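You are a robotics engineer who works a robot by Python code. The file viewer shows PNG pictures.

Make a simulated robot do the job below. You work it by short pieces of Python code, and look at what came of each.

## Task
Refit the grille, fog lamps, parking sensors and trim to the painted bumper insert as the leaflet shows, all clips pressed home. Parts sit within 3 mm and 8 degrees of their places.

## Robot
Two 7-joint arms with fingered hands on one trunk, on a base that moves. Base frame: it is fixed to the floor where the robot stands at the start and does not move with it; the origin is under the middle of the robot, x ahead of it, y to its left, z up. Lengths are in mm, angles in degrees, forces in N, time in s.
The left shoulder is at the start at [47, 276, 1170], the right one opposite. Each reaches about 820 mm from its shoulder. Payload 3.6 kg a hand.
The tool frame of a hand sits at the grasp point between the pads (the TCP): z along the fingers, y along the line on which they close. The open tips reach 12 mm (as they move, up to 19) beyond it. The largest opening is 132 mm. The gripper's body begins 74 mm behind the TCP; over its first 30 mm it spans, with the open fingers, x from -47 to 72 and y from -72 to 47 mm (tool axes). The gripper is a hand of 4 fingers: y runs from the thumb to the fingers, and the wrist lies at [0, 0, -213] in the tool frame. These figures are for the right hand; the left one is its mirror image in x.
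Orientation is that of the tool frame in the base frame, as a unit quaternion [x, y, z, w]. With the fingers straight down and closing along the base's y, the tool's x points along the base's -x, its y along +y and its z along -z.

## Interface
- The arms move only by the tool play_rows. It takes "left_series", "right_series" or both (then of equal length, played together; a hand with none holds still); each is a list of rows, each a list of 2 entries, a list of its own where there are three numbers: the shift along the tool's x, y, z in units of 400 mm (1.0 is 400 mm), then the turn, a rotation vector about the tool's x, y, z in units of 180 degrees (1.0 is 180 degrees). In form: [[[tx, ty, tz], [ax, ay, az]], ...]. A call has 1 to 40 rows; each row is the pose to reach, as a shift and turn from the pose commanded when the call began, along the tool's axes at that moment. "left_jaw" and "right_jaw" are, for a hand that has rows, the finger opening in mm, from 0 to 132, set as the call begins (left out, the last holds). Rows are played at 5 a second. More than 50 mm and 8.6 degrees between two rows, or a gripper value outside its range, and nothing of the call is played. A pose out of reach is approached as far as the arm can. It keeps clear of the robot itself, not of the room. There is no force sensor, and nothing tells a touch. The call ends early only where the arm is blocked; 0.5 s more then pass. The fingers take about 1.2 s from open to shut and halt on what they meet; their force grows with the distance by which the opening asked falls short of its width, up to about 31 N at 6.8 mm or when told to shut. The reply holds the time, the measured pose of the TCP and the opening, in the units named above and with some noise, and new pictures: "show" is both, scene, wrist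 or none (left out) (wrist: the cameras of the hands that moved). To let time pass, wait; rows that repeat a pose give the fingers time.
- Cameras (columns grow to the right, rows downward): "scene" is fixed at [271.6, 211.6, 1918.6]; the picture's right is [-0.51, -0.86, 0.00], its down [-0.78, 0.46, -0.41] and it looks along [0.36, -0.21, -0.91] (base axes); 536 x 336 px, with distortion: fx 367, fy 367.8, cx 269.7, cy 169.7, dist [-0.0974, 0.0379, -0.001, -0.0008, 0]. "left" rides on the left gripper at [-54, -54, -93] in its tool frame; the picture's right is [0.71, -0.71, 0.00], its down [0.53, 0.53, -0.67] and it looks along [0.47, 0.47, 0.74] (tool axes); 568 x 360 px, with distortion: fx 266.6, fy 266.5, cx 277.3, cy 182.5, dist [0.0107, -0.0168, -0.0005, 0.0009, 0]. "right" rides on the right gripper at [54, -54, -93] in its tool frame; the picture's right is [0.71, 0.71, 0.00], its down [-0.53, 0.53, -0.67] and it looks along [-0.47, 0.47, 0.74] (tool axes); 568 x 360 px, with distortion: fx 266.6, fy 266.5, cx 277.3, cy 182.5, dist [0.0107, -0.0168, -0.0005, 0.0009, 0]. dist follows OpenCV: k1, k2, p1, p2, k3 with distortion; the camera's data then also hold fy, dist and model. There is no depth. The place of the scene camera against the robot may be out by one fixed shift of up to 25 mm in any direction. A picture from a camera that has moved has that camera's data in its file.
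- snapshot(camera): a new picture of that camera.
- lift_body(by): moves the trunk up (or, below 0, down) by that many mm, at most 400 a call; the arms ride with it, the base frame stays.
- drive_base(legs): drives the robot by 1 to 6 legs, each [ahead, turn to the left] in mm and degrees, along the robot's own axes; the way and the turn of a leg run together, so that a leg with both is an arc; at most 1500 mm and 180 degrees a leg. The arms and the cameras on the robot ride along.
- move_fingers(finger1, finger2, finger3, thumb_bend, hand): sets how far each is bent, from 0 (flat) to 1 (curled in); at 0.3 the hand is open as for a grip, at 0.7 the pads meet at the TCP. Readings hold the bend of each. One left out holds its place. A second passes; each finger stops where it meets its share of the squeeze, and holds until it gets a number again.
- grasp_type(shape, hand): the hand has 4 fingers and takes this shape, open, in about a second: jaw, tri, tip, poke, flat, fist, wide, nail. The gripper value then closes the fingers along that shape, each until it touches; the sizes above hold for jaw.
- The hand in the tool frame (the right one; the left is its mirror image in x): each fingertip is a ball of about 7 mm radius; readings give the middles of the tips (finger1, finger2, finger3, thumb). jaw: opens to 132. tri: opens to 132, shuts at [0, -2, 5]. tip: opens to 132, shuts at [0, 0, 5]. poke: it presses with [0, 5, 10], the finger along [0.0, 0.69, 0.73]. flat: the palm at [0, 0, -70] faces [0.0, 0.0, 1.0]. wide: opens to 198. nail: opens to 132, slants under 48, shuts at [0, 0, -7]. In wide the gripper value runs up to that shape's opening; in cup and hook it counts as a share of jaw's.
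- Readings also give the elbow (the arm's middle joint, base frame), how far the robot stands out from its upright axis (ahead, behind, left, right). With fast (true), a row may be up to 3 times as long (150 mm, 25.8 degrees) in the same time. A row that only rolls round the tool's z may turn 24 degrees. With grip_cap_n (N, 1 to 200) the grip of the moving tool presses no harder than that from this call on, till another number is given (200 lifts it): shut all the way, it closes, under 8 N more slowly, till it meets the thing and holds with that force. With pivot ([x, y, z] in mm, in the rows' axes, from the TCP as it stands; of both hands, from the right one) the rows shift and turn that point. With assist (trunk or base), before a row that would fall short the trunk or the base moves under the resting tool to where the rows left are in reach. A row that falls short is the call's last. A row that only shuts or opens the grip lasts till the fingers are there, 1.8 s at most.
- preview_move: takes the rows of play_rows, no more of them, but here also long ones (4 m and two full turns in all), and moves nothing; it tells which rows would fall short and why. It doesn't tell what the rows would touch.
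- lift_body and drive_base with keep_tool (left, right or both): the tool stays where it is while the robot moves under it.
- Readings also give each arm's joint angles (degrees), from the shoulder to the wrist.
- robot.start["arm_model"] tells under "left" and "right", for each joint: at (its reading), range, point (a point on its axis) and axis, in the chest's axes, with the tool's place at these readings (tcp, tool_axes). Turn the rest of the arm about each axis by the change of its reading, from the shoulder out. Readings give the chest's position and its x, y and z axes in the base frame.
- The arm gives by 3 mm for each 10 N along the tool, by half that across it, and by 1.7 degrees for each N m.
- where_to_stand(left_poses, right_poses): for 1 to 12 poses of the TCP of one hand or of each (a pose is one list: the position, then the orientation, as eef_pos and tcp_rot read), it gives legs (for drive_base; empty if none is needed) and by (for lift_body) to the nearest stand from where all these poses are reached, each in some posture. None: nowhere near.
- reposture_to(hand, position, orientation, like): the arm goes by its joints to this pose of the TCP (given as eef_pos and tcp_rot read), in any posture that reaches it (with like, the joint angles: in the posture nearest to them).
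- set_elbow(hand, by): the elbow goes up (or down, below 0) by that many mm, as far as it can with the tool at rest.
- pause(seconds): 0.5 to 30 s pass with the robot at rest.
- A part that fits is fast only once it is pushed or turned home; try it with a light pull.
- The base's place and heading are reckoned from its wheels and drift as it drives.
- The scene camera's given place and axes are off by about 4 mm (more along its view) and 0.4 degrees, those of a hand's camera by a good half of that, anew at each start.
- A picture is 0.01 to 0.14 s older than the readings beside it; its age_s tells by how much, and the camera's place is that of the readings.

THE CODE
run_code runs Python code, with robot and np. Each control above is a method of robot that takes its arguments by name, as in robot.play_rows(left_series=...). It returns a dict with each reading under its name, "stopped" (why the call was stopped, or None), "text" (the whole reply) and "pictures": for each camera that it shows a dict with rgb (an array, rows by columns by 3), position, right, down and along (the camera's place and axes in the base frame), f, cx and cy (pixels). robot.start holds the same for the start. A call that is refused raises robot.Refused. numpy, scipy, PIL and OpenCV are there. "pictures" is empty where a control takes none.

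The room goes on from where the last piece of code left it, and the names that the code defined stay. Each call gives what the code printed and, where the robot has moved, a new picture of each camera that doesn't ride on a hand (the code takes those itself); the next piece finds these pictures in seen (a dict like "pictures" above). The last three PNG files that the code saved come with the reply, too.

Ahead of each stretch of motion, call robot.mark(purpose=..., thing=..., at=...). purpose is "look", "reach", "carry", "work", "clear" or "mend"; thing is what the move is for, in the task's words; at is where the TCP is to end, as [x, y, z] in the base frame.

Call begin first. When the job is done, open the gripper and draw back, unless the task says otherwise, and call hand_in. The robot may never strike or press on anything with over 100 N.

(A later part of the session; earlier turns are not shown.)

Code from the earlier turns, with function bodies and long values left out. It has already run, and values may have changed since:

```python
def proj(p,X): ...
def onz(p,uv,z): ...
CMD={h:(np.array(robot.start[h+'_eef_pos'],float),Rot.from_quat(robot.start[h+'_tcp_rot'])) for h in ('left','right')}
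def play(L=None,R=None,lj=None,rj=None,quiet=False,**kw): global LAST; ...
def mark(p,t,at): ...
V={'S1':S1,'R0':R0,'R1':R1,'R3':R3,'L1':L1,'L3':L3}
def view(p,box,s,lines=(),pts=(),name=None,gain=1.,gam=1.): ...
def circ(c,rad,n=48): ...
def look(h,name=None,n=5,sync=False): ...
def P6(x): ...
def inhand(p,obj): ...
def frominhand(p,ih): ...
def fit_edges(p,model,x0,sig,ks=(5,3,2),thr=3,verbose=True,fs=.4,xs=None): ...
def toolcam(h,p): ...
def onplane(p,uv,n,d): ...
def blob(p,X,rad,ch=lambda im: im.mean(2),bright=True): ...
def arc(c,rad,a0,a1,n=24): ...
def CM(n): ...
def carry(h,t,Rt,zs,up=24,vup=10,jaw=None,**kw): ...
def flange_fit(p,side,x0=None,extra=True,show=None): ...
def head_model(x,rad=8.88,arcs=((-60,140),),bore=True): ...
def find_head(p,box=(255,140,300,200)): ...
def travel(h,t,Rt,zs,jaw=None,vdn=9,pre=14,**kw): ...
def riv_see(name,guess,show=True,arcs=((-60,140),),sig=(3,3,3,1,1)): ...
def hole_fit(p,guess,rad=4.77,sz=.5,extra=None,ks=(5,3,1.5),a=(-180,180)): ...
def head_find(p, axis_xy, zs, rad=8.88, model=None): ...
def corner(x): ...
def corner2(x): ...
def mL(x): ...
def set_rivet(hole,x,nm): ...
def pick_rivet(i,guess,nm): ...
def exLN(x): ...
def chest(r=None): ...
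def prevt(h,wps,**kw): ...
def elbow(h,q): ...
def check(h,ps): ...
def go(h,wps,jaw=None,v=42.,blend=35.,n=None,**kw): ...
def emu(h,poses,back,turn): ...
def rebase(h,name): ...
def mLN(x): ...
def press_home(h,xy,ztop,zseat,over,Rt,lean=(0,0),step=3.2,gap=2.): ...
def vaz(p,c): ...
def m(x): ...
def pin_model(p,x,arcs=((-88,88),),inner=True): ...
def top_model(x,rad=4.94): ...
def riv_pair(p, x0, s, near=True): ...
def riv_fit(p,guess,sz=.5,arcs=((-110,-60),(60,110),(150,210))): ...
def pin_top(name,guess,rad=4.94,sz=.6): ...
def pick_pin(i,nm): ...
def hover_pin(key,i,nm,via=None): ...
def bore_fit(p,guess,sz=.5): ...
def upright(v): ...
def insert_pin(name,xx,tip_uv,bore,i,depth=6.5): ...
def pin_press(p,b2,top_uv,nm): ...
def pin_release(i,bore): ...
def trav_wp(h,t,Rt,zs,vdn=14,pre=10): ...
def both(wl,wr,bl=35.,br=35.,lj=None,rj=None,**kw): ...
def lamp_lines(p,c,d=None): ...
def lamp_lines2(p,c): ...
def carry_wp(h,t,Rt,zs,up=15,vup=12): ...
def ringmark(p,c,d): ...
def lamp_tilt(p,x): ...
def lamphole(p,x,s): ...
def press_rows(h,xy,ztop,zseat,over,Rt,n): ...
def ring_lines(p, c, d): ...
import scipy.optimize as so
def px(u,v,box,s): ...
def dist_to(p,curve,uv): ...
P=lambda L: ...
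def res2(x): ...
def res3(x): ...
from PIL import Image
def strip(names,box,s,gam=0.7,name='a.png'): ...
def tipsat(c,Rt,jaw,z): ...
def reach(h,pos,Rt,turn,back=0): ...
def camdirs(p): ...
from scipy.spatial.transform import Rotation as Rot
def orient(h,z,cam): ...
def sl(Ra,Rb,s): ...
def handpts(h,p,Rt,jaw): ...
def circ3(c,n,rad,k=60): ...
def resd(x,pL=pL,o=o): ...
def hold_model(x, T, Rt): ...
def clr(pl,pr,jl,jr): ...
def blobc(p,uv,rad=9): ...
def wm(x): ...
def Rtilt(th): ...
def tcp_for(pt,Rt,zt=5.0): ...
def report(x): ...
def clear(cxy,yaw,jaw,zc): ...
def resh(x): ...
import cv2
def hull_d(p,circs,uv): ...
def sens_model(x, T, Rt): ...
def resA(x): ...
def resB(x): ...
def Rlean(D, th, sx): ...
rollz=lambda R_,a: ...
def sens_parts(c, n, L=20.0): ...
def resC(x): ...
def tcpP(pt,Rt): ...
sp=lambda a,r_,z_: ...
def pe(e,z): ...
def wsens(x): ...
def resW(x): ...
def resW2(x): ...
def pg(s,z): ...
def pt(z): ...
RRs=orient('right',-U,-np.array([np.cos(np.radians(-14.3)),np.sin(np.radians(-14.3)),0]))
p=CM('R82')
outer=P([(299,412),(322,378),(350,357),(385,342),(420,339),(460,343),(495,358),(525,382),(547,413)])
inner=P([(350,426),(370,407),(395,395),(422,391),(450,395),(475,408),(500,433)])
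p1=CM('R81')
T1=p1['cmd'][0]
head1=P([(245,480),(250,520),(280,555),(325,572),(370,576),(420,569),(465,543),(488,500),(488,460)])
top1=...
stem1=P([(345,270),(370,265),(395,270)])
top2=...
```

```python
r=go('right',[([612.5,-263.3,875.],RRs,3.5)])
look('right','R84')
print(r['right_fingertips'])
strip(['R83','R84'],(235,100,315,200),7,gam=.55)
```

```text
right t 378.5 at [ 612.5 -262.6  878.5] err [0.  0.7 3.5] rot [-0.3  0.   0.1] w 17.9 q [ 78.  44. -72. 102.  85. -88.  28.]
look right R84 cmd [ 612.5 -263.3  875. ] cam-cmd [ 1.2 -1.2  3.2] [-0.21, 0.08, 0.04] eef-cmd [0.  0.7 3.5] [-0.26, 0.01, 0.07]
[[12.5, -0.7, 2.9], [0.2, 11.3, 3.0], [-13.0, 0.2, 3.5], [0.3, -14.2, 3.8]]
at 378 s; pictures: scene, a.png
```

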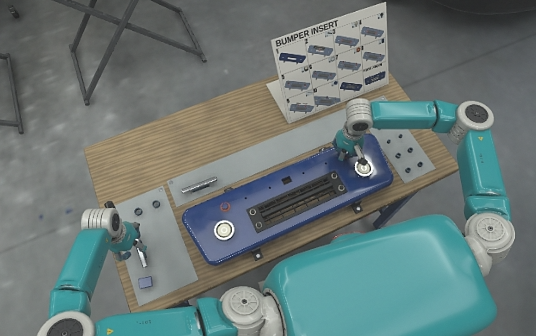

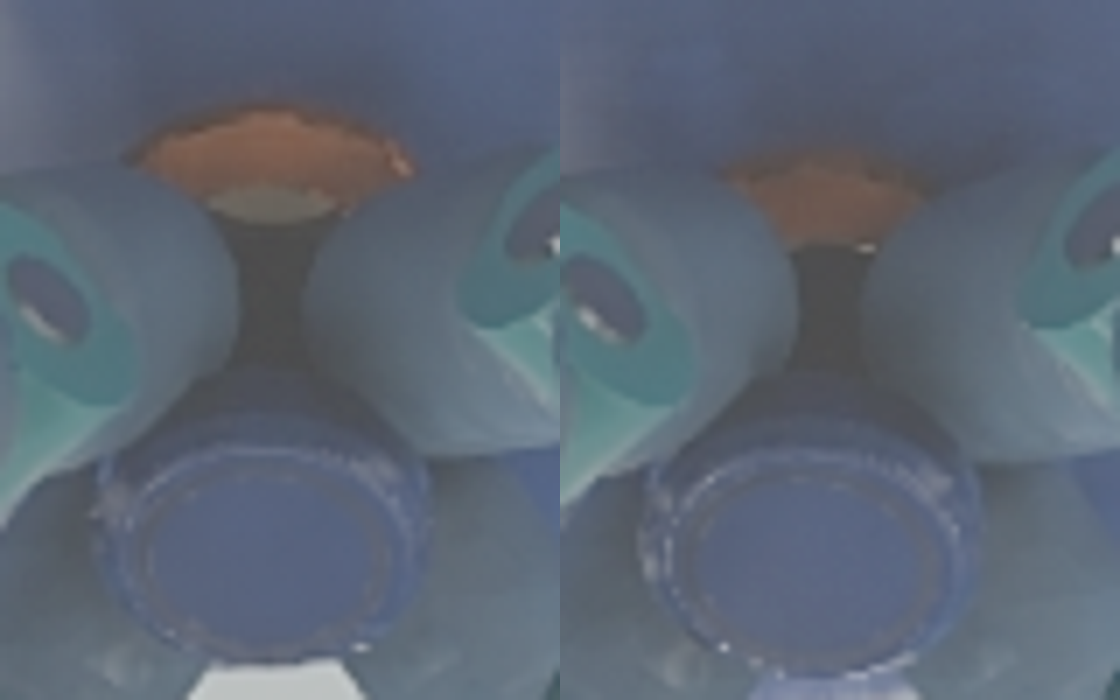

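```python
Image.fromarray(np.vstack([view(CM(n),(0,0,568,360),1.6,gam=.7) for n in ('R83','R84')])).save('b.png')
ims=[]
for n,dz in (('R83',0),('R84',3.4)):
    p=CM(n);p['position']=p['position']+[0,0,dz]
    T=V[n]['cmd'][0]+[0,0,dz]
    c=np.array([611.8,-264.1,862.0])
    sc=T+[-.7,-.4,1.6+(0.8 if dz else 0)];n_=np.array([-.013,-.009,-1.])
    hd,st=sens_parts(sc,n_)
    ims.append(view(p,(245,105,305,160),10,[(proj(p,circ(c,14.2)),2),(proj(p,circ(c,8.5)),2),(proj(p,st[2]),1)],gain=1.8,gam=.9))
Image.fromarray(np.hstack(ims)).save('a.png')
```

```text
at 378 s; pictures: b.png, a.png
```

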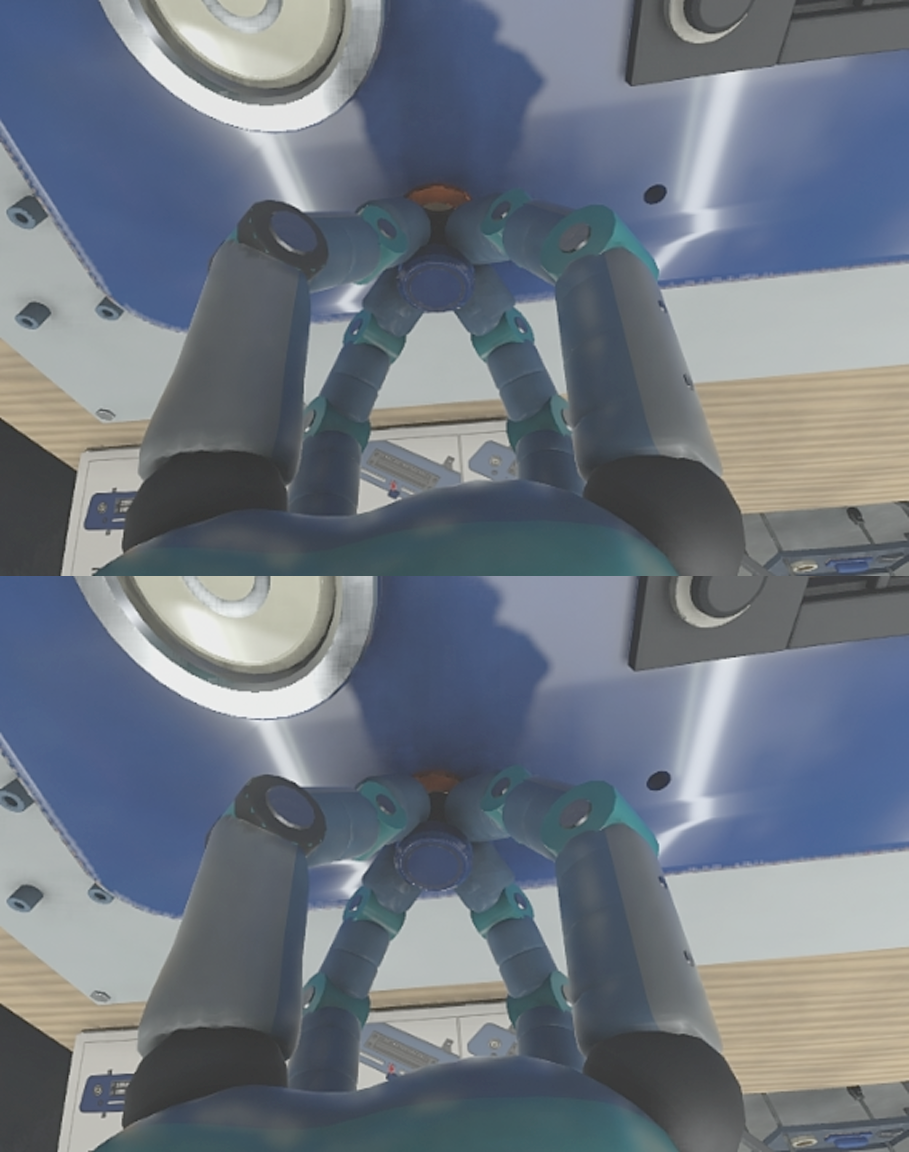

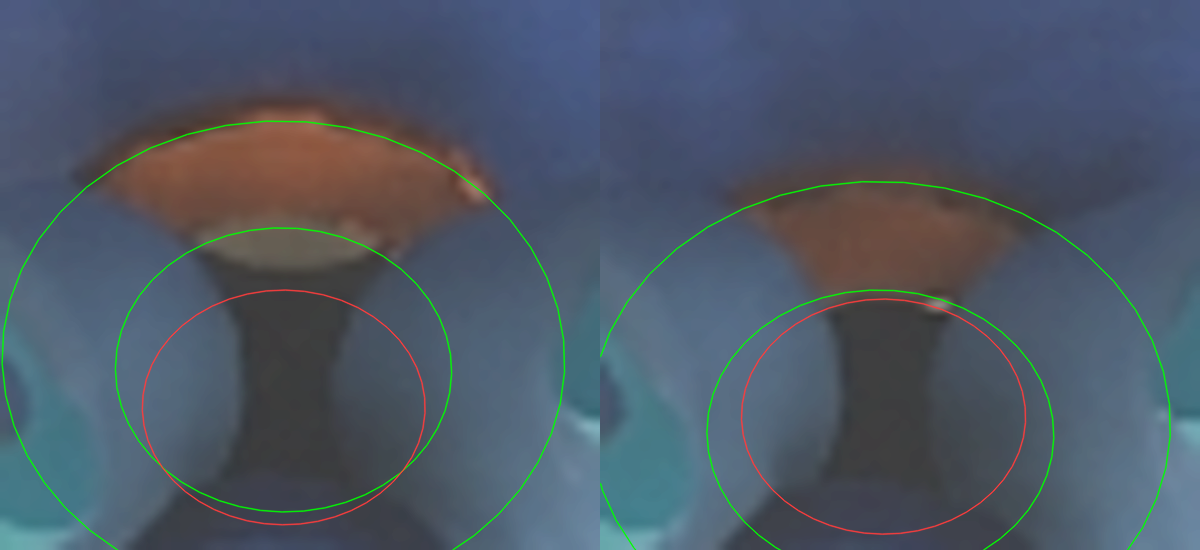

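```python
def track(na,nb,pts,w=10,srch=14):
    a=cv2.cvtColor(V[na]['rgb'],cv2.COLOR_RGB2GRAY).astype(np.float32);b=cv2.cvtColor(V[nb]['rgb'],cv2.COLOR_RGB2GRAY).astype(np.float32)
    out=[]
    a8=np.clip(a,0,255).astype(np.uint8);b8=np.clip(b*np.median(a)/np.median(b),0,255).astype(np.uint8)
    q,st,er=cv2.calcOpticalFlowPyrLK(a8,b8,np.array(pts,np.float32).reshape(-1,1,2),None,winSize=(2*w+1,2*w+1),maxLevel=2)
    return q.reshape(-1,2),er.ravel()
feat=[((409.4,121.3),859.9),((395,52),863.9),((485,40),863.9),((15,132),812),((21,197),812),((66,259),804),((143,12),868),((440,24),868),((168,72),871)]
uv=np.array([f[0] for f in feat]);q,er=track('R83','R84',uv,w=8)
print(np.round(q-uv,2),er)
pa=CM('R83');X=np.array([onz(pa,f[0],f[1]) for f in feat])
def moved(p,d,rv,about):
    q=dict(p);R_=Rot.from_rotvec(np.radians(rv));q['position']=about+R_.apply(p['position']-about)+d
    for k in('right','down','along'): q[k]=R_.apply(p[k])
    return q
T=V['R83']['cmd'][0]
o=so.least_squares(lambda x:np.r_[(proj(moved(pa,x[:3],x[3:],T),X)-q).ravel(),(x[3:]-[-.13,-.28,0])*3],np.zeros(6),loss='soft_l1',f_scale=.4)
print(np.round(o.x,2).tolist(),np.round(o.fun,1))
```

```text
[[  2.2   6.6]
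 [  2.2   5.6]
 [ -9.1   7.4]
 [-29.7   4.4]
 [ -5.1   4.3]
 [ -3.    3.7]
 [ -6.8 -10.6]
 [  4.9   5.2]
 [ -7.    6.5]] [4.7 6.8 6.5 0.  5.  4.8 9.6 4.6 5.1]
[-0.24, 0.9, -5.33, 0.02, -0.22, 0.08] [-0.1 -0.1  0.1  0.1 14.7 -1.9 22.9 -0.2 -0.2 -0.1 -0.4 -0.1 -1.4 15.2 -0.4  0.1  0.7 -0.1  0.4  0.2  0.2]
at 378 s; pictures: none, as the robot has not moved
```

```python
mark('carry','right parking sensor',[613.3,-263.9,875])
r=go('right',[([612.5,-263.4,880.],RRs,4),([613.3,-263.9,881.],RRs,2)],blend=1)
look('right','R85')
ims=[]
for n,dz in (('R83',0),('R85',0)):
    p=CM(n);T=V[n]['cmd'][0]
    c=np.array([611.8,-264.1,862.0])
    sc=T+[-.7,-.4,1.6];n_=np.array([-.013,-.009,-1.])
    hd,st=sens_parts(sc,n_)
    ims.append(view(p,(245,105,305,195),10,[(proj(p,circ(c,14.2)),2),(proj(p,circ(c,8.5)),2),(proj(p,st[1]),1),(proj(p,hd[0]),1)],gain=1.8,gam=.9))
Image.fromarray(np.hstack(ims)).save('a.png')
```

```text
right t 379.7 at [ 613.6 -264.4  880.5] err [ 0.3 -0.5 -0.5] rot [-0.2  0.3 -0. ] w 17.7 q [ 78.  45. -71. 102.  85. -88.  27.]
look right R85 cmd [ 613.3 -263.9  881. ] cam-cmd [ 0.9 -1.4 -0.5] [-0.19, 0.28, 0.08] eef-cmd [ 0.3 -0.5 -0.5] [-0.24, 0.27, -0.03]
at 380 s; pictures: scene, a.png
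```

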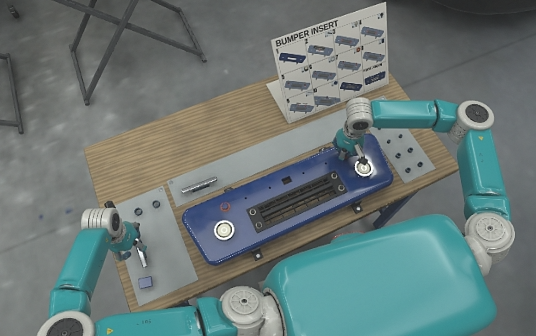

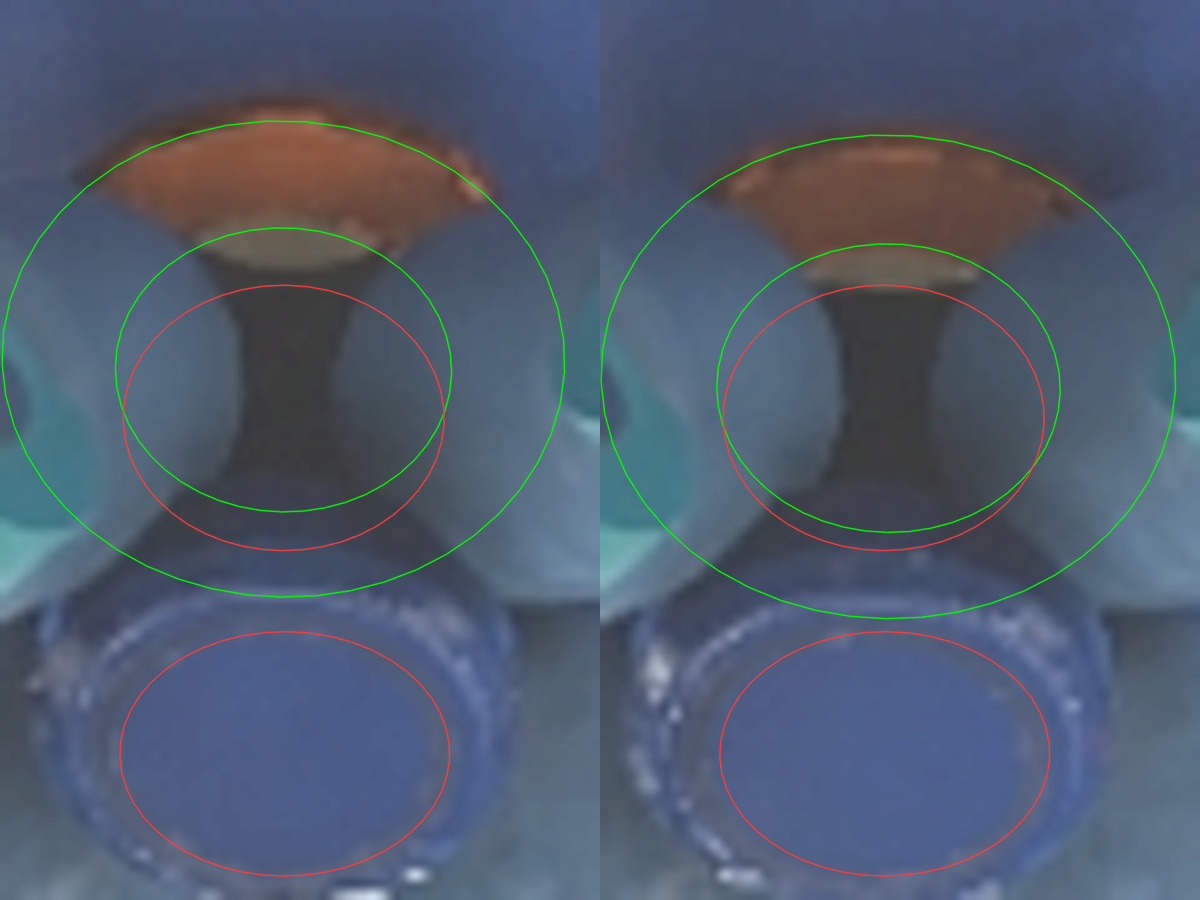

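```python
r=go('right',[([612.85,-263.8,880.],RRs,1),([612.85,-263.8,876.5],RRs,1.3)],blend=0)
look('right','R86')
print(r['right_fingertips'])
def ov(names):
    ims=[]
    for n in names:
        p=CM(n);T=V[n]['cmd'][0]
        c=np.array([611.8,-264.1,862.0])
        sc=T+[-.7,-.4,1.6];n_=np.array([-.013,-.009,-1.])
        hd,st=sens_parts(sc,n_)
        ims.append(view(p,(245,105,305,195),10,[(proj(p,circ(c,14.2)),2),(proj(p,circ(c,8.5)),2),(proj(p,st[1]),1),(proj(p,hd[0]),1)],gain=1.8,gam=.9))
    Image.fromarray(np.hstack(ims)).save('a.png')
ov(['R85','R86'])
```

```text
right t 381.2 at [ 614.  -263.6  876.4] err [ 1.1  0.2 -0.1] rot [-0.2  0.3 -0. ] w 17.0 q [ 78.  44. -72. 102.  85. -88.  27.]
look right R86 cmd [ 612.9 -263.8  876.5] cam-cmd [ 1.3  0.5 -0.8] [-0.23, 0.37, 0.09] eef-cmd [ 1.1  0.2 -0.1] [-0.24, 0.27, -0.03]
[[12.5, -0.7, 2.9], [-0.1, 10.8, 3.5], [-12.7, -0.1, 4.9], [-1.0, -12.5, 4.2]]
at 381 s; pictures: scene, a.png
```

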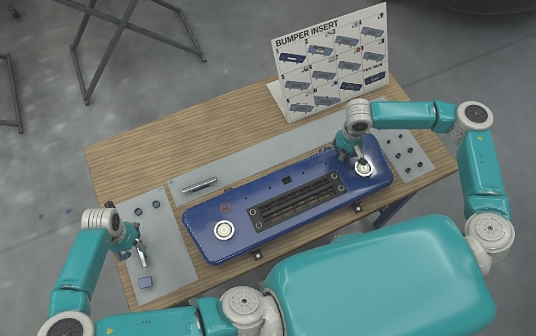

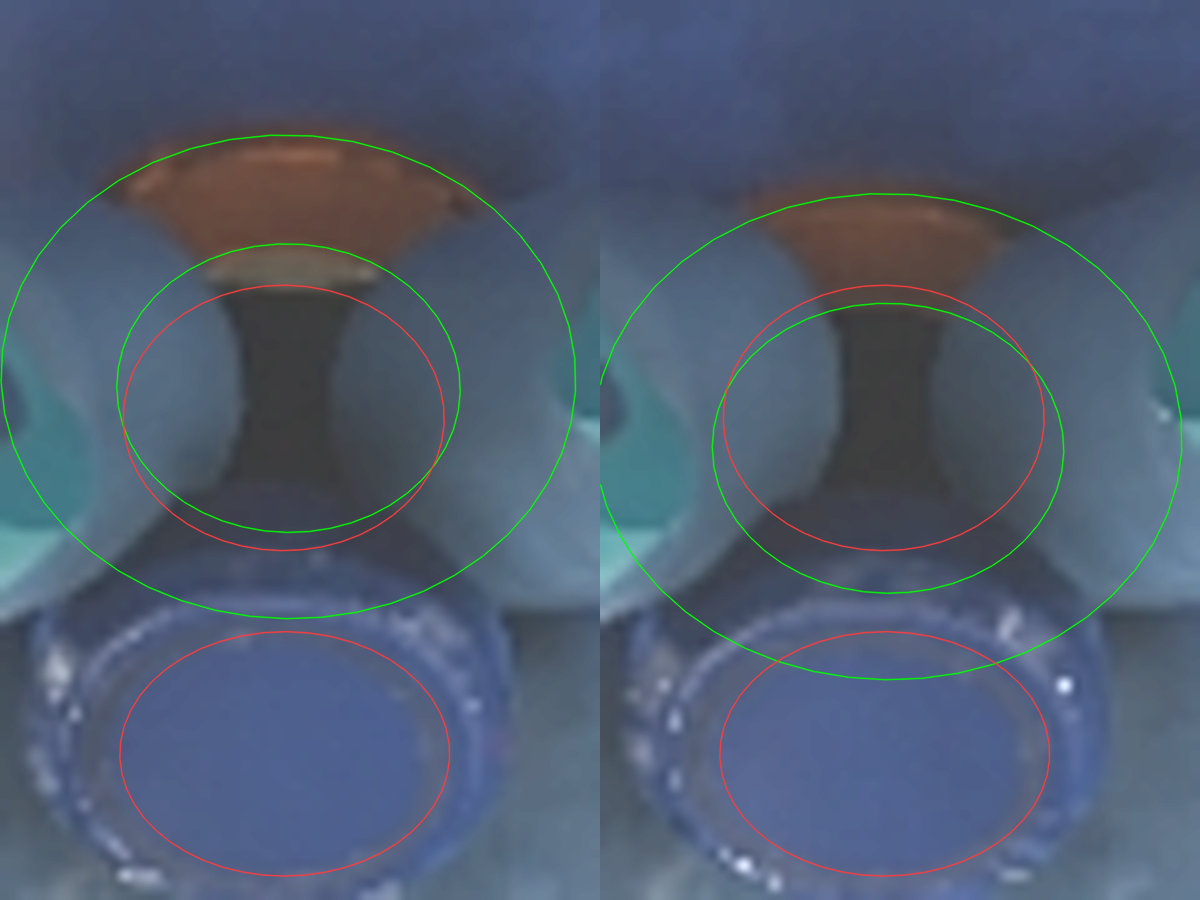

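```python
r=go('right',[([612.85,-263.8,873.8],RRs,1.5)])
mark('clear','right parking sensor',[612.85,-263.8,875])
r=play(R=[(np.array([612.85,-263.8,874.3]),RRs),(np.array([612.85,-263.8,875.]),RRs)],rj=32)
look('right','R87')
view(CM('R87'),(200,80,360,240),5,name='a.png',gam=.7)
```

```text
right t 382.3 at [ 612.7 -264.2  875. ] err [-0.1 -0.4  1.2] rot [-0.1  0.2 -0. ] w 17.0 q [ 78.  44. -72. 102.  85. -88.  27.]
right t 383.8 at [ 612.6 -264.   875.1] err [-0.2 -0.2  0.1] rot [-0.2  0.3 -0. ] w 32.1 q [ 78.  44. -72. 102.  85. -88.  27.]
look right R87 cmd [ 612.9 -263.8  875. ] cam-cmd [ 0.5 -1.7 -0.7] [-0.13, 0.28, 0.05] eef-cmd [-0.2 -0.2  0.1] [-0.24, 0.27, -0.03]
at 384 s; pictures: scene, a.png
```

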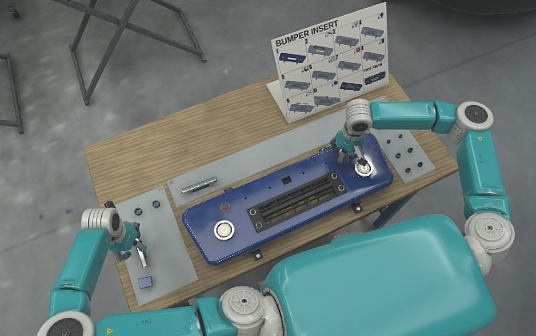

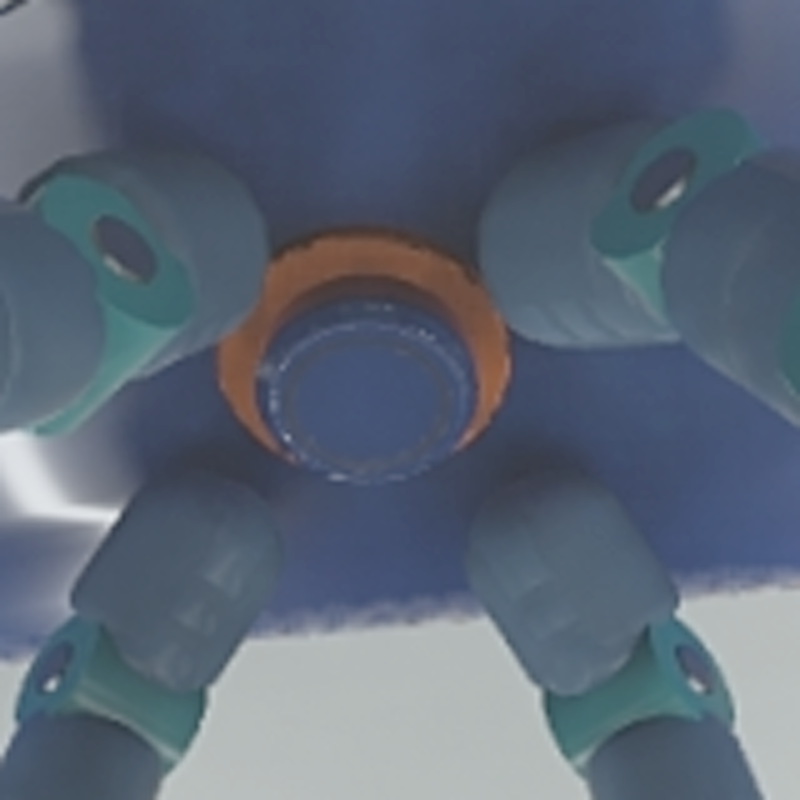

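```python
mark('work','right parking sensor',[612.4,-264.2,882])
r=go('right',[([612.4,-264.2,891.],RRs,10)])
r=play(R=[CMD['right']],rj=0,grip_cap_n=12)
r=go('right',[([612.4,-264.2,872.5],RRs,3.6)])
print(r['right_fingertips'])
look('right','R88')
```

```text
right t 385.0 at [ 613.8 -264.8  890.6] err [ 1.4 -0.6 -0.4] rot [-0.1  0.2 -0. ] w 32.1 q [ 79.  45. -70. 103.  86. -89.  28.]
right t 386.7 at [ 613.8 -264.9  890.3] err [ 1.4 -0.7 -0.7] rot [-0.2  0.3 -0. ] w 0.1 q [ 79.  45. -70. 103.  86. -89.  28.]
right t 388.2 at [ 614.1 -264.3  883.7] err [ 1.7 -0.1 11.2] rot [-0.3  0.   0.1] w 0.1 q [ 78.  44. -71. 102.  85. -88.  27.]
[[5.0, -0.4, 6.0], [1.1, 6.8, 4.8], [-5.0, -0.3, 6.3], [0.4, -5.5, 6.3]]
look right R88 cmd [ 612.4 -264.2  872.5] cam-cmd [ 0.6 -0.2 10.6] [-0.19, -0.15, 0.01] eef-cmd [ 1.7 -0.1 11.2] [-0.26, 0.01, 0.12]
at 388 s; pictures: scene
```

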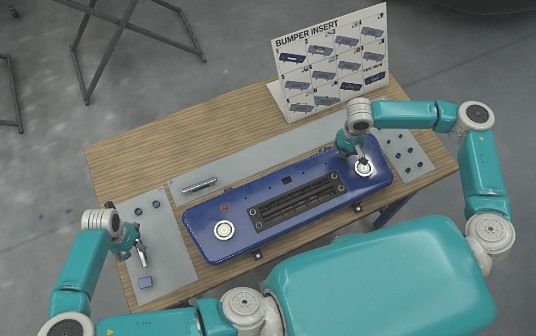

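```python
p=CM('R88');p['position']=p['position']+[0,0,10.9]
view(p,(0,0,568,360),2,name='a.png',gam=.7)
print([k for k in V if k.startswith('L1')])
for k in V:
    if k.startswith('L12') or k.startswith('L13'): print(k,np.round(V[k]['cmd'][0],1),np.round(V[k]['eef'][0]-V[k]['cmd'][0],1),np.round(V[k]['camtool'][0]-V[k]['cmd'][0],1),V[k]['tips'].tolist())
```

```text
['L1', 'L100', 'L101', 'L102', 'L103', 'L104', 'L105', 'L106', 'L107', 'L108', 'L109', 'L110', 'L111', 'L112', 'L113', 'L114', 'L115', 'L116', 'L117', 'L118', 'L119', 'L120', 'L121', 'L122', 'L123', 'L124', 'L125', 'L126', 'L127', 'L128', 'L129', 'L130', 'L131']
L120 [667.6 142.7 936. ] [-1.4  1.2 -0.3] [-1.2  1.5  1.9] [[-84.7, -0.2, -0.3], [0.2, 11.8, 2.3], [95.5, -0.1, -10.7], [0.2, -14.3, 3.8]]
L121 [667.6 142.7 936. ] [-1.7  1.  -0. ] [-1.4  1.3  2.1] [[-89.1, 0.4, -2.3], [0.2, 11.8, 2.3], [97.3, -0.7, -11.6], [0.2, -14.3, 3.8]]
L122 [653.1 141.7 886.2] [-1.7 -1.4 -0.4] [-0.6 -0.6  2.2] [[-89.1, 0.4, -2.3], [0.2, 11.8, 2.3], [97.3, -0.7, -11.6], [0.2, -14.3, 3.8]]
L123 [654.3 141.8 875.3] [-1.4 -0.8 -0.4] [-0.1  0.2  1.6] [[-89.1, 0.4, -2.3], [0.2, 11.8, 2.3], [97.3, -0.7, -11.6], [0.2, -14.3, 3.8]]
L124 [656.8 141.8 873.4] [-0.7 -0.   0.2] [-1.3  0.9  2.6] [[-89.1, 0.4, -2.3], [0.0, 10.7, 2.8], [97.3, -0.7, -11.6], [0.0, -13.5, 4.5]]
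L125 [656.8 141.8 873.4] [-1.2  0.8  0.9] [-0.   0.4  2.7] [[-93.3, -0.9, -7.2], [0.2, 24.2, 4.7], [95.2, 0.3, -8.3], [-0.5, -25.0, 4.7]]
L126 [651.1 141.1 912. ] [-2.3 -0.4  1.1] [-0.5 -0.   1.5] [[-74.9, 0.4, 4.7], [-0.6, 70.7, 6.6], [70.2, -0.1, 8.0], [-0.5, -70.6, 6.2]]
L127 [652.6 140.5 873.3] [-1.9  0.1 -0.9] [-0.1 -0.9  2.3] [[-21.3, 0.1, 2.8], [0.0, 20.2, 2.6], [21.4, 0.0, 2.1], [0.5, -28.9, 4.2]]
L128 [652.9 140.6 873.3] [-2.3 -0.  -0.8] [-0.4 -0.9  2.3] [[-22.0, -0.3, 5.6], [-0.1, 21.8, 4.5], [21.6, 0.3, 4.9], [0.9, -22.0, 4.8]]
L129 [655.3 140.9 918. ] [-1.1 -1.5  0.3] [-0.8  1.6  0.8] [[-7.1, 0.3, 5.4], [0.2, 4.9, 6.0], [6.4, 0.6, 6.4], [-0.5, -5.0, 5.9]]
L130 [599.7 237.1 920.2] [-0.7 -0.5 -1.1] [0.7 0.5 1.1] [[-7.1, 0.3, 5.4], [0.2, 4.9, 6.0], [6.4, 0.6, 6.4], [-0.5, -5.0, 5.9]]
L131 [683. 427. 880.] [-1.3  1.  -2. ] [1.4 0.1 0. ] [[-25.8, 0.3, 4.6], [-0.2, 27.3, 4.6], [26.7, 0.4, 5.1], [1.3, -27.2, 6.3]]
at 388 s; pictures: a.png
```

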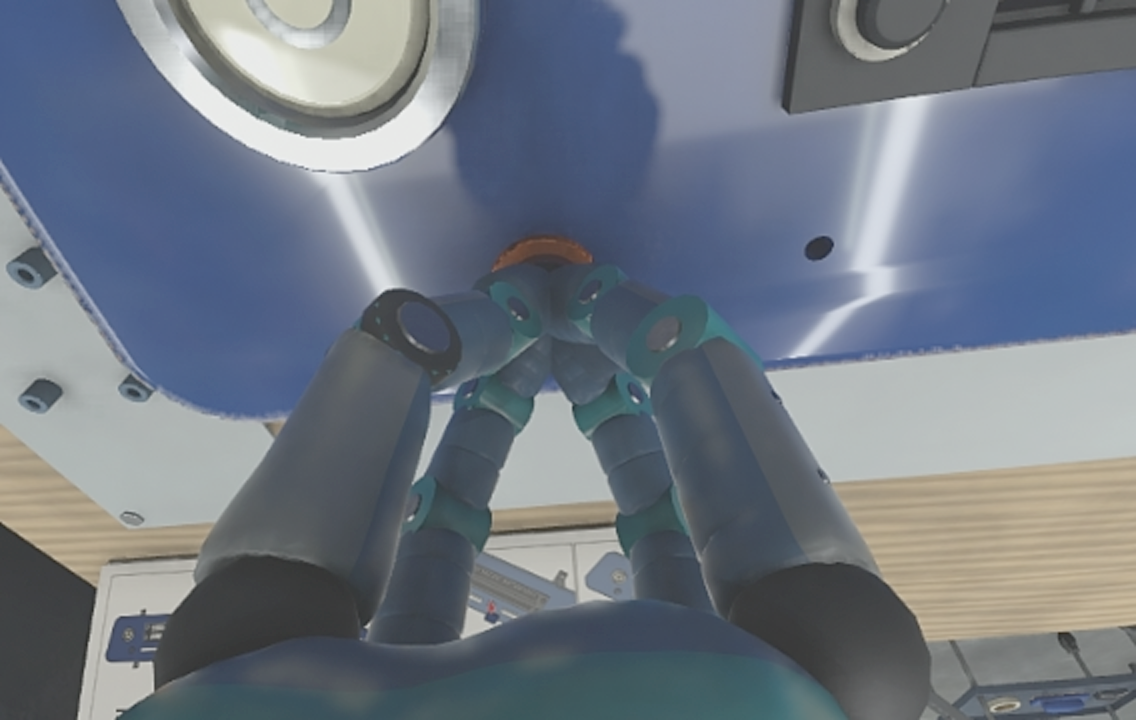

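```python
ims=[]
for n,dz,dxy in (('R87',-.3,[0,0]),('R88',10.9,[0,0])):
    p=CM(n);p['position']=p['position']+[0,0,dz]
    c=np.array([611.8,-264.1,862.0])
    ims.append(view(p,(240,105,305,180),9,[],gain=1.6,gam=.9))
    a=p['rgb'].astype(float)
    u0=273 if n=='R87' else 272
    prof=a[112:146,u0-2:u0+3].mean(1)
    print(n,[(112+i,int(q[0]-q[2]),int(q.mean())) for i,q in enumerate(prof)])
    for rr,z in ((14.2,862),(10.4,862),(10.4,864),(10.4,866)):
        print(rr,z,proj(p,circ(np.r_[c[:2],z],rr,200))[:,1].min().round(2))
Image.fromarray(np.hstack(ims)).save('a.png')
```

```text
R87 [(112, -36, 55), (113, -34, 55), (114, -34, 54), (115, -32, 53), (116, -31, 51), (117, -31, 51), (118, -30, 51), (119, -28, 50), (120, -26, 49), (121, -24, 47), (122, -22, 46), (123, -17, 45), (124, -7, 43), (125, 5, 36), (126, 18, 35), (127, 31, 46), (128, 43, 61), (129, 50, 61), (130, 51, 61), (131, 48, 57), (132, 44, 55), (133, 39, 54), (134, 30, 52), (135, 18, 36), (136, 11, 36), (137, 8, 37), (138, 4, 39), (139, -5, 37), (140, -16, 43), (141, -22, 50), (142, -24, 46), (143, -27, 47), (144, -32, 57), (145, -36, 58)]
14.2 862 125.92
10.4 862 133.35
10.4 864 135.73
10.4 866 138.18
R88 [(112, -26, 45), (113, -25, 44), (114, -23, 44), (115, -20, 45), (116, -12, 44), (117, 0, 38), (118, 14, 35), (119, 25, 43), (120, 33, 58), (121, 33, 45), (122, 30, 44), (123, 29, 45), (124, 28, 44), (125, 26, 45), (126, 20, 43), (127, 11, 35), (128, 5, 33), (129, 2, 34), (130, 0, 35), (131, -2, 32), (132, -4, 30), (133, -5, 32), (134, -8, 34), (135, -11, 36), (136, -13, 38), (137, -14, 38), (138, -14, 38), (139, -14, 39), (140, -14, 39), (141, -15, 40), (142, -14, 40), (143, -13, 40), (144, -13, 39), (145, -13, 39)]
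14.2 862 117.02
10.4 862 124.24
10.4 864 126.39
10.4 866 128.6
at 388 s; pictures: a.png
```

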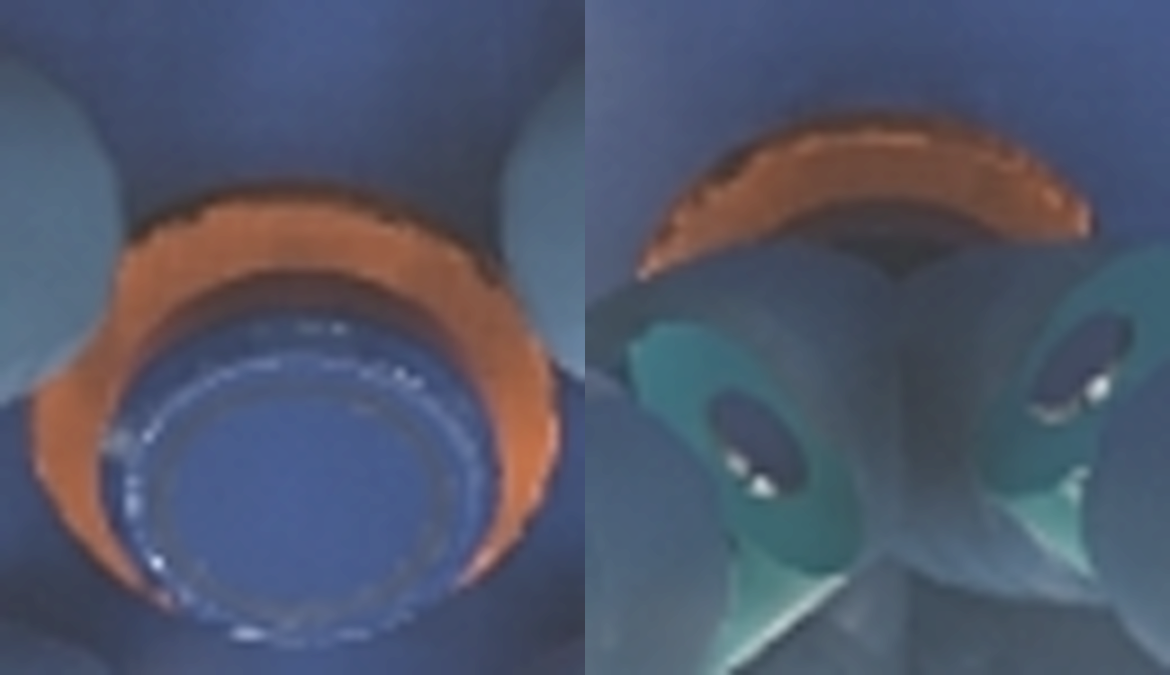

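```python
ims=[]
for n in ('L128','L129'):
    p=CM(n);c=np.array([654.8,141.,862.])
    uv=proj(p,c);print(n,uv)
    u0=int(round(uv[0]));v0=int(round(uv[1]))
    ims.append(view(p,(u0-33,v0-45,u0+32,v0+30),9,[],gain=1.6,gam=.9))
    a=p['rgb'].astype(float)
    prof=a[v0-32:v0,u0-2:u0+3].mean(1)
    print(n,[(v0-32+i,int(q[0]-q[2]),int(q.mean())) for i,q in enumerate(prof)])
    for rr,z in ((14.2,862),(10.4,862),(10.4,864),(10.4,866)):
        print(rr,z,proj(p,circ(np.r_[c[:2],z],rr,200))[:,1].min().round(2))
Image.fromarray(np.hstack(ims)).save('a.png')
```

```text
L128 [275.8 156.1]
L128 [(124, -31, 48), (125, -29, 47), (126, -27, 46), (127, -22, 46), (128, -13, 46), (129, 2, 48), (130, 22, 50), (131, 41, 54), (132, 55, 61), (133, 62, 67), (134, 63, 66), (135, 60, 63), (136, 56, 62), (137, 51, 61), (138, 43, 58), (139, 30, 52), (140, 16, 45), (141, 5, 41), (142, -2, 42), (143, -8, 43), (144, -14, 49), (145, -20, 61), (146, -23, 74), (147, -25, 76), (148, -27, 70), (149, -29, 64), (150, -30, 58), (151, -29, 54), (152, -29, 52), (153, -32, 54), (154, -37, 56), (155, -39, 57)]
14.2 862 130.85
10.4 862 137.97
10.4 864 140.34
10.4 866 142.76
L129 [278.7 115.7]
L129 [(84, -54, 64), (85, -53, 63), (86, -52, 62), (87, -51, 61), (88, -49, 60), (89, -46, 58), (90, -41, 57), (91, -30, 57), (92, -10, 58), (93, 19, 62), (94, 49, 69), (95, 72, 78), (96, 84, 82), (97, 87, 82), (98, 84, 81), (99, 74, 79), (100, 56, 73), (101, 31, 63), (102, 5, 57), (103, -17, 59), (104, -34, 66), (105, -43, 72), (106, -47, 77), (107, -45, 77), (108, -41, 74), (109, -38, 69), (110, -36, 69), (111, -38, 73), (112, -41, 78), (113, -42, 80), (114, -43, 81), (115, -42, 82)]
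14.2 862 93.6
10.4 862 99.78
10.4 864 101.27
10.4 866 102.78
at 388 s; pictures: a.png
```

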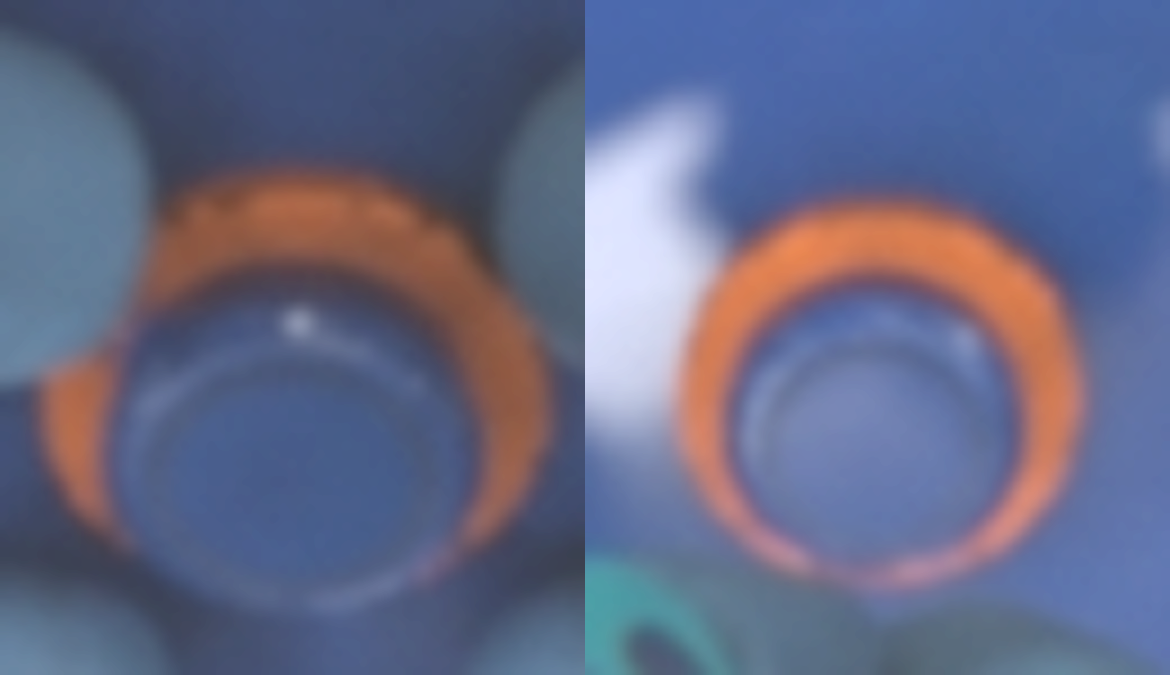

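```python
def sens_h(n,dz,c0,r0=7.3,show=None):
    p=CM(n);p['position']=p['position']+[0,0,dz]
    a=p['rgb'].astype(float)
    g=np.clip(128+1.5*(a[...,0]-a[...,2]),0,255)
    # flange outer top edge by redness / brightness
    return p
def fit_pts(p,fl,ring,c0):
    def res(x):
        return np.r_[dist_to(p,circ(np.r_[x[:2],862.],14.2,120),fl),dist_to(p,circ(np.r_[x[:2]+x[4]*camdirs(p)[0],x[2]],x[3],120),ring)]
    o=so.least_squares(res,[c0[0],c0[1],868,7.3,0]);return np.round(o.x,2).tolist(),np.round(o.fun,1)
s=9
box=(240,105,305,180);p=CM('R87')
print('R87',fit_pts(p,P([(33,420),(55,520),(100,577),(135,258),(210,215),(295,200),(380,212),(450,247),(520,320),(557,420),(540,505),(495,570)]),P([(158,510),(195,425),(295,392),(395,425),(440,505),(400,592),(297,622),(195,595)]),(611.8,-264)))
box=(276-33,156-45,276+32,156+30);p=CM('L128')
print('L128',fit_pts(p,P([(42,400),(62,490),(110,545),(200,208),(300,186),(400,208),(470,258),(530,335),(553,410),(535,490),(490,548)]),P([(150,480),(190,400),(292,370),(390,402),(430,478),(392,562),(290,592),(190,562)]),(655,141)))
box=(279-33,116-45,279+32,116+30);p=CM('L129')
print('L129',fit_pts(p,P([(680-585,400),(705-585,305),(770-585,235),(878-585,204),(985-585,235),(1058-585,305),(1083-585,395),(1055-585,500),(985-585,560),(880-585,588),(775-585,562),(705-585,500)]),P([(765-585,450),(795-585,375),(875-585,347),(950-585,378),(982-585,450)]),(655,141)))
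```

```text
R87 ([612.6, -264.82, 868.47, 7.45, 0.25], array([-0.5,  0.2,  0.6, -0.9,  0.2,  0.7,  0.7,  0.2, -0.6, -0.3, -0.1,  0.2, -0.5,  0.2,  0.2, -0. , -0.2,  0.1, -0.2,  0.5]))
L128 ([654.39, 141.52, 867.97, 7.51, -0.25], array([-0.7, -0.2, -0.4, -0. ,  0.8,  0.4, -0.8, -1. , -0.2,  0.2,  0.4, -0.2,  0.1, -0. ,  0.1, -0.2,  0.2, -0.1,  0.2]))
L129 ([654.78, 141.22, 867.52, 7.31, -0.53], array([-0.6, -0.3,  0.4,  0.6,  0. , -0.2, -0.4,  0.2,  0.1,  0.3,  0.3,  0.2, -0.1,  0.1,  0. , -0.1,  0.1]))
at 388 s; pictures: none, as the robot has not moved
```

```python
look('left','L132',n=8)
p=CM('L132')
view(p,(0,0,568,360),2,name='b.png',gam=.8)
a=view(p,(235,0,335,100),8,gam=.7);b=view(p,(235,100,335,200),8,gam=.7)
Image.fromarray(np.hstack([a,b])).save('a.png')
```

```text
look left L132 cmd [683. 427. 880.] cam-cmd [-1.6  0.7  0.3] [0.04, 0.18, -0.16] eef-cmd [-2.9  1.  -1. ] [-0.15, 0.07, -0.28]
at 388 s; pictures: b.png, a.png
```

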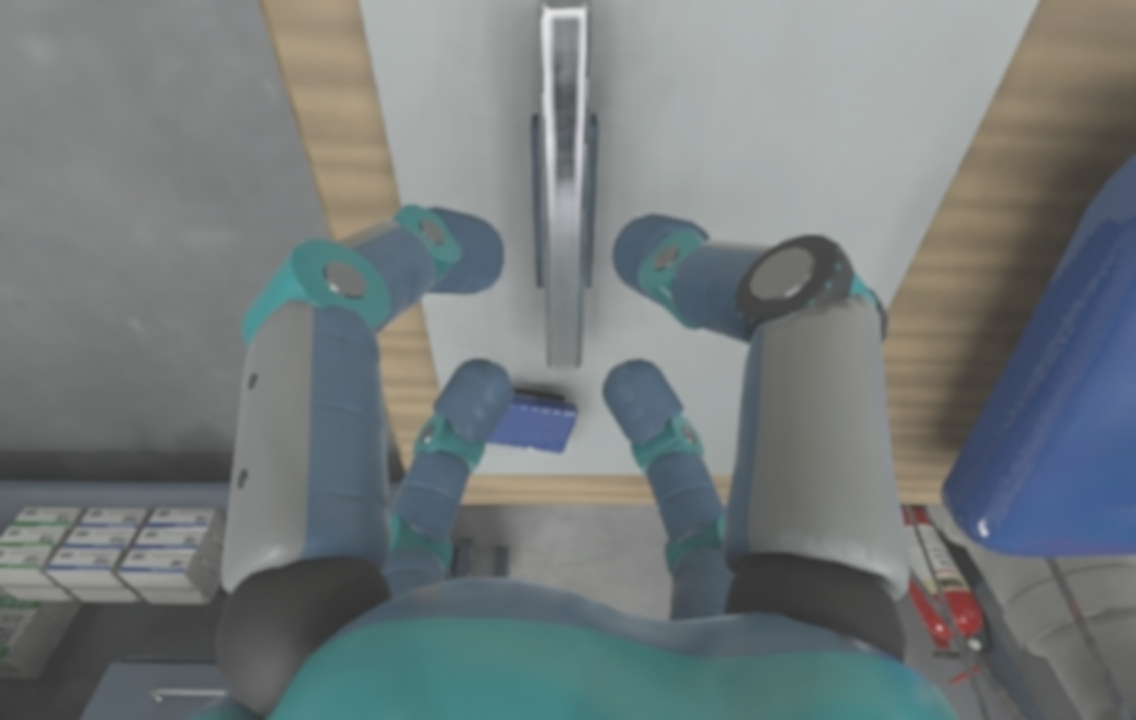

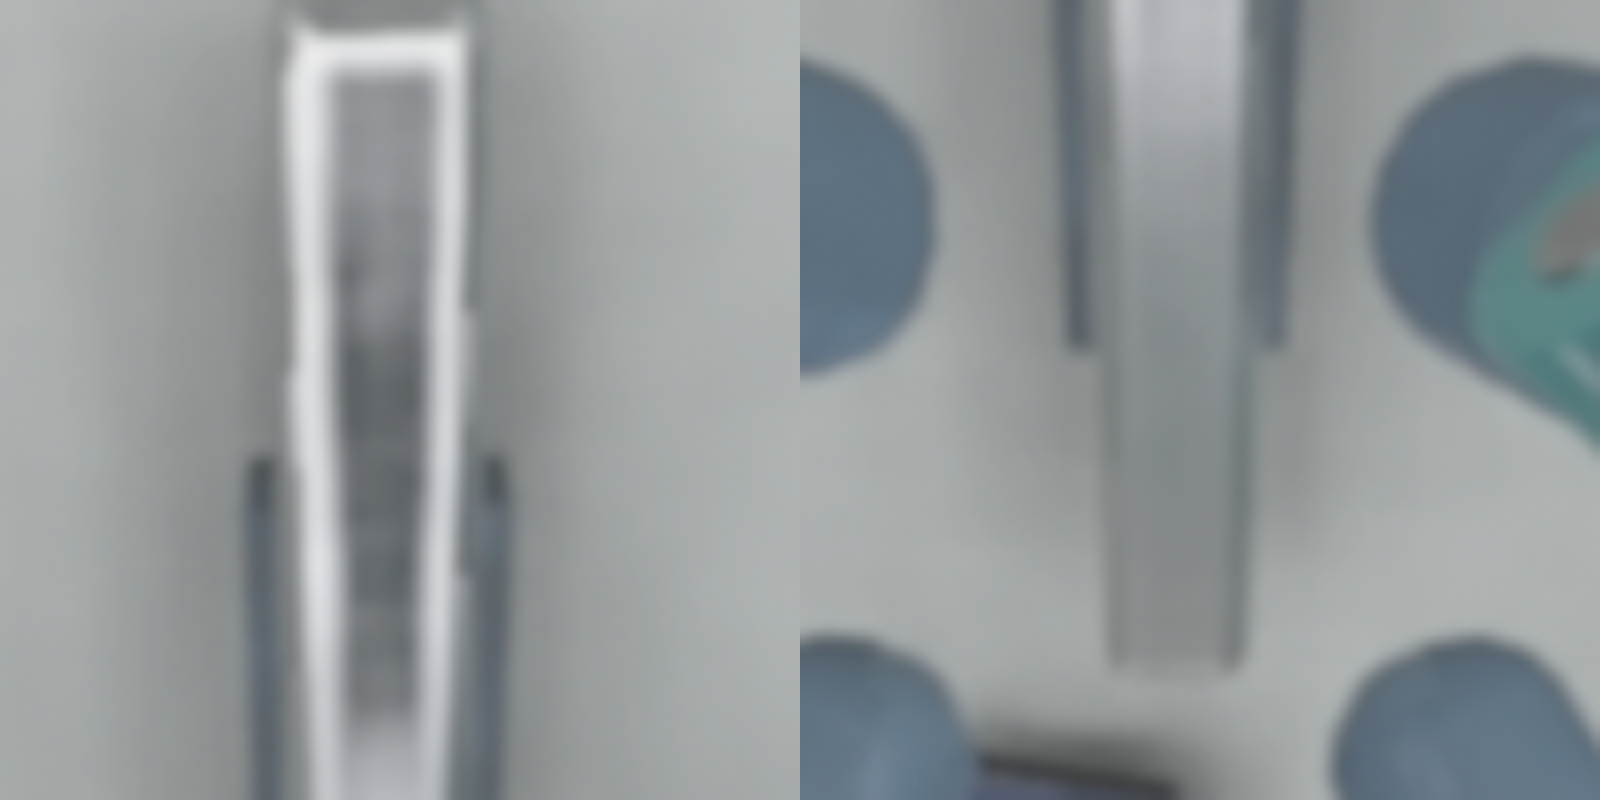

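```python
c1=np.array([681,428,818.]);c2=np.array([775,178,818.])
for nm,c in (('left',c1),('back',c2)):
    out=[]
    for k,p in V.items():
        if 'cmd' not in p or 'hand' not in p: continue
        try: q=CM(k)
        except Exception: continue
        uv=proj(q,c)
        d=c-q['position']
        if 0<uv[0]<568 and 0<uv[1]<300 and np.linalg.norm(d)<330:
            out.append((k,int(np.linalg.norm(d)),np.round(uv).astype(int).tolist(),np.round(d).astype(int).tolist()))
    print(nm)
    for o_ in out: print('  ',o_)
```

```text
left
   ('L50', 216, [98, 133], [-129, -81, -154])
   ('L51', 183, [56, 172], [-126, -78, -108])
   ('L52', 182, [55, 175], [-126, -78, -107])
   ('L58', 122, [563, 0], [80, -19, -91])
   ('L59', 122, [563, 0], [80, -19, -91])
   ('L60', 121, [567, 1], [80, -19, -89])
   ('L102', 234, [64, 201], [-194, 30, -127])
   ('L103', 220, [29, 247], [-198, 30, -92])
   ('L104', 220, [29, 247], [-198, 30, -92])
   ('L131', 176, [277, 114], [-81, 9, -157])
   ('L132', 176, [277, 114], [-81, 9, -157])
back
   ('R29a', 320, [238, 273], [242, 143, -155])
   ('R29b', 320, [238, 273], [242, 143, -155])
   ('R37', 314, [239, 278], [238, 142, -147])
   ('Pd2', 322, [240, 265], [239, 146, -161])
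   ('Pe2', 322, [240, 265], [239, 146, -161])
   ('L53', 271, [548, 70], [178, -82, -187])
   ('L61', 263, [562, 76], [179, -82, -176])
   ('L67', 282, [339, 290], [33, -253, -122])
   ('L69', 296, [346, 199], [52, -211, -202])
   ('L70', 212, [231, 38], [-50, -31, -204])
   ('L102', 272, [397, 268], [-100, -220, -127])
at 388 s; pictures: none, as the robot has not moved
```

```python
def crop_at(n,c,w,h,s,**k):
    q=CM(n);uv=proj(q,c);u0,v0=int(uv[0]),int(uv[1])
    return view(q,(u0-w,v0-h,u0+w,v0+h),s,**k)
Image.fromarray(np.vstack([np.hstack([crop_at(n,c1,90,70,4,gam=.8) for n in ('L50','L51')]),np.hstack([crop_at(n,c1,90,70,4,gam=.8) for n in ('L102','L103')])])).save('a.png')
Image.fromarray(np.vstack([np.hstack([crop_at(n,c2,90,70,4,gam=.8) for n in ('L69','L70')]),np.hstack([crop_at(n,c2,90,70,4,gam=.8) for n in ('L67','L102')])])).save('b.png')
```

```text
at 388 s; pictures: a.png, b.png
```

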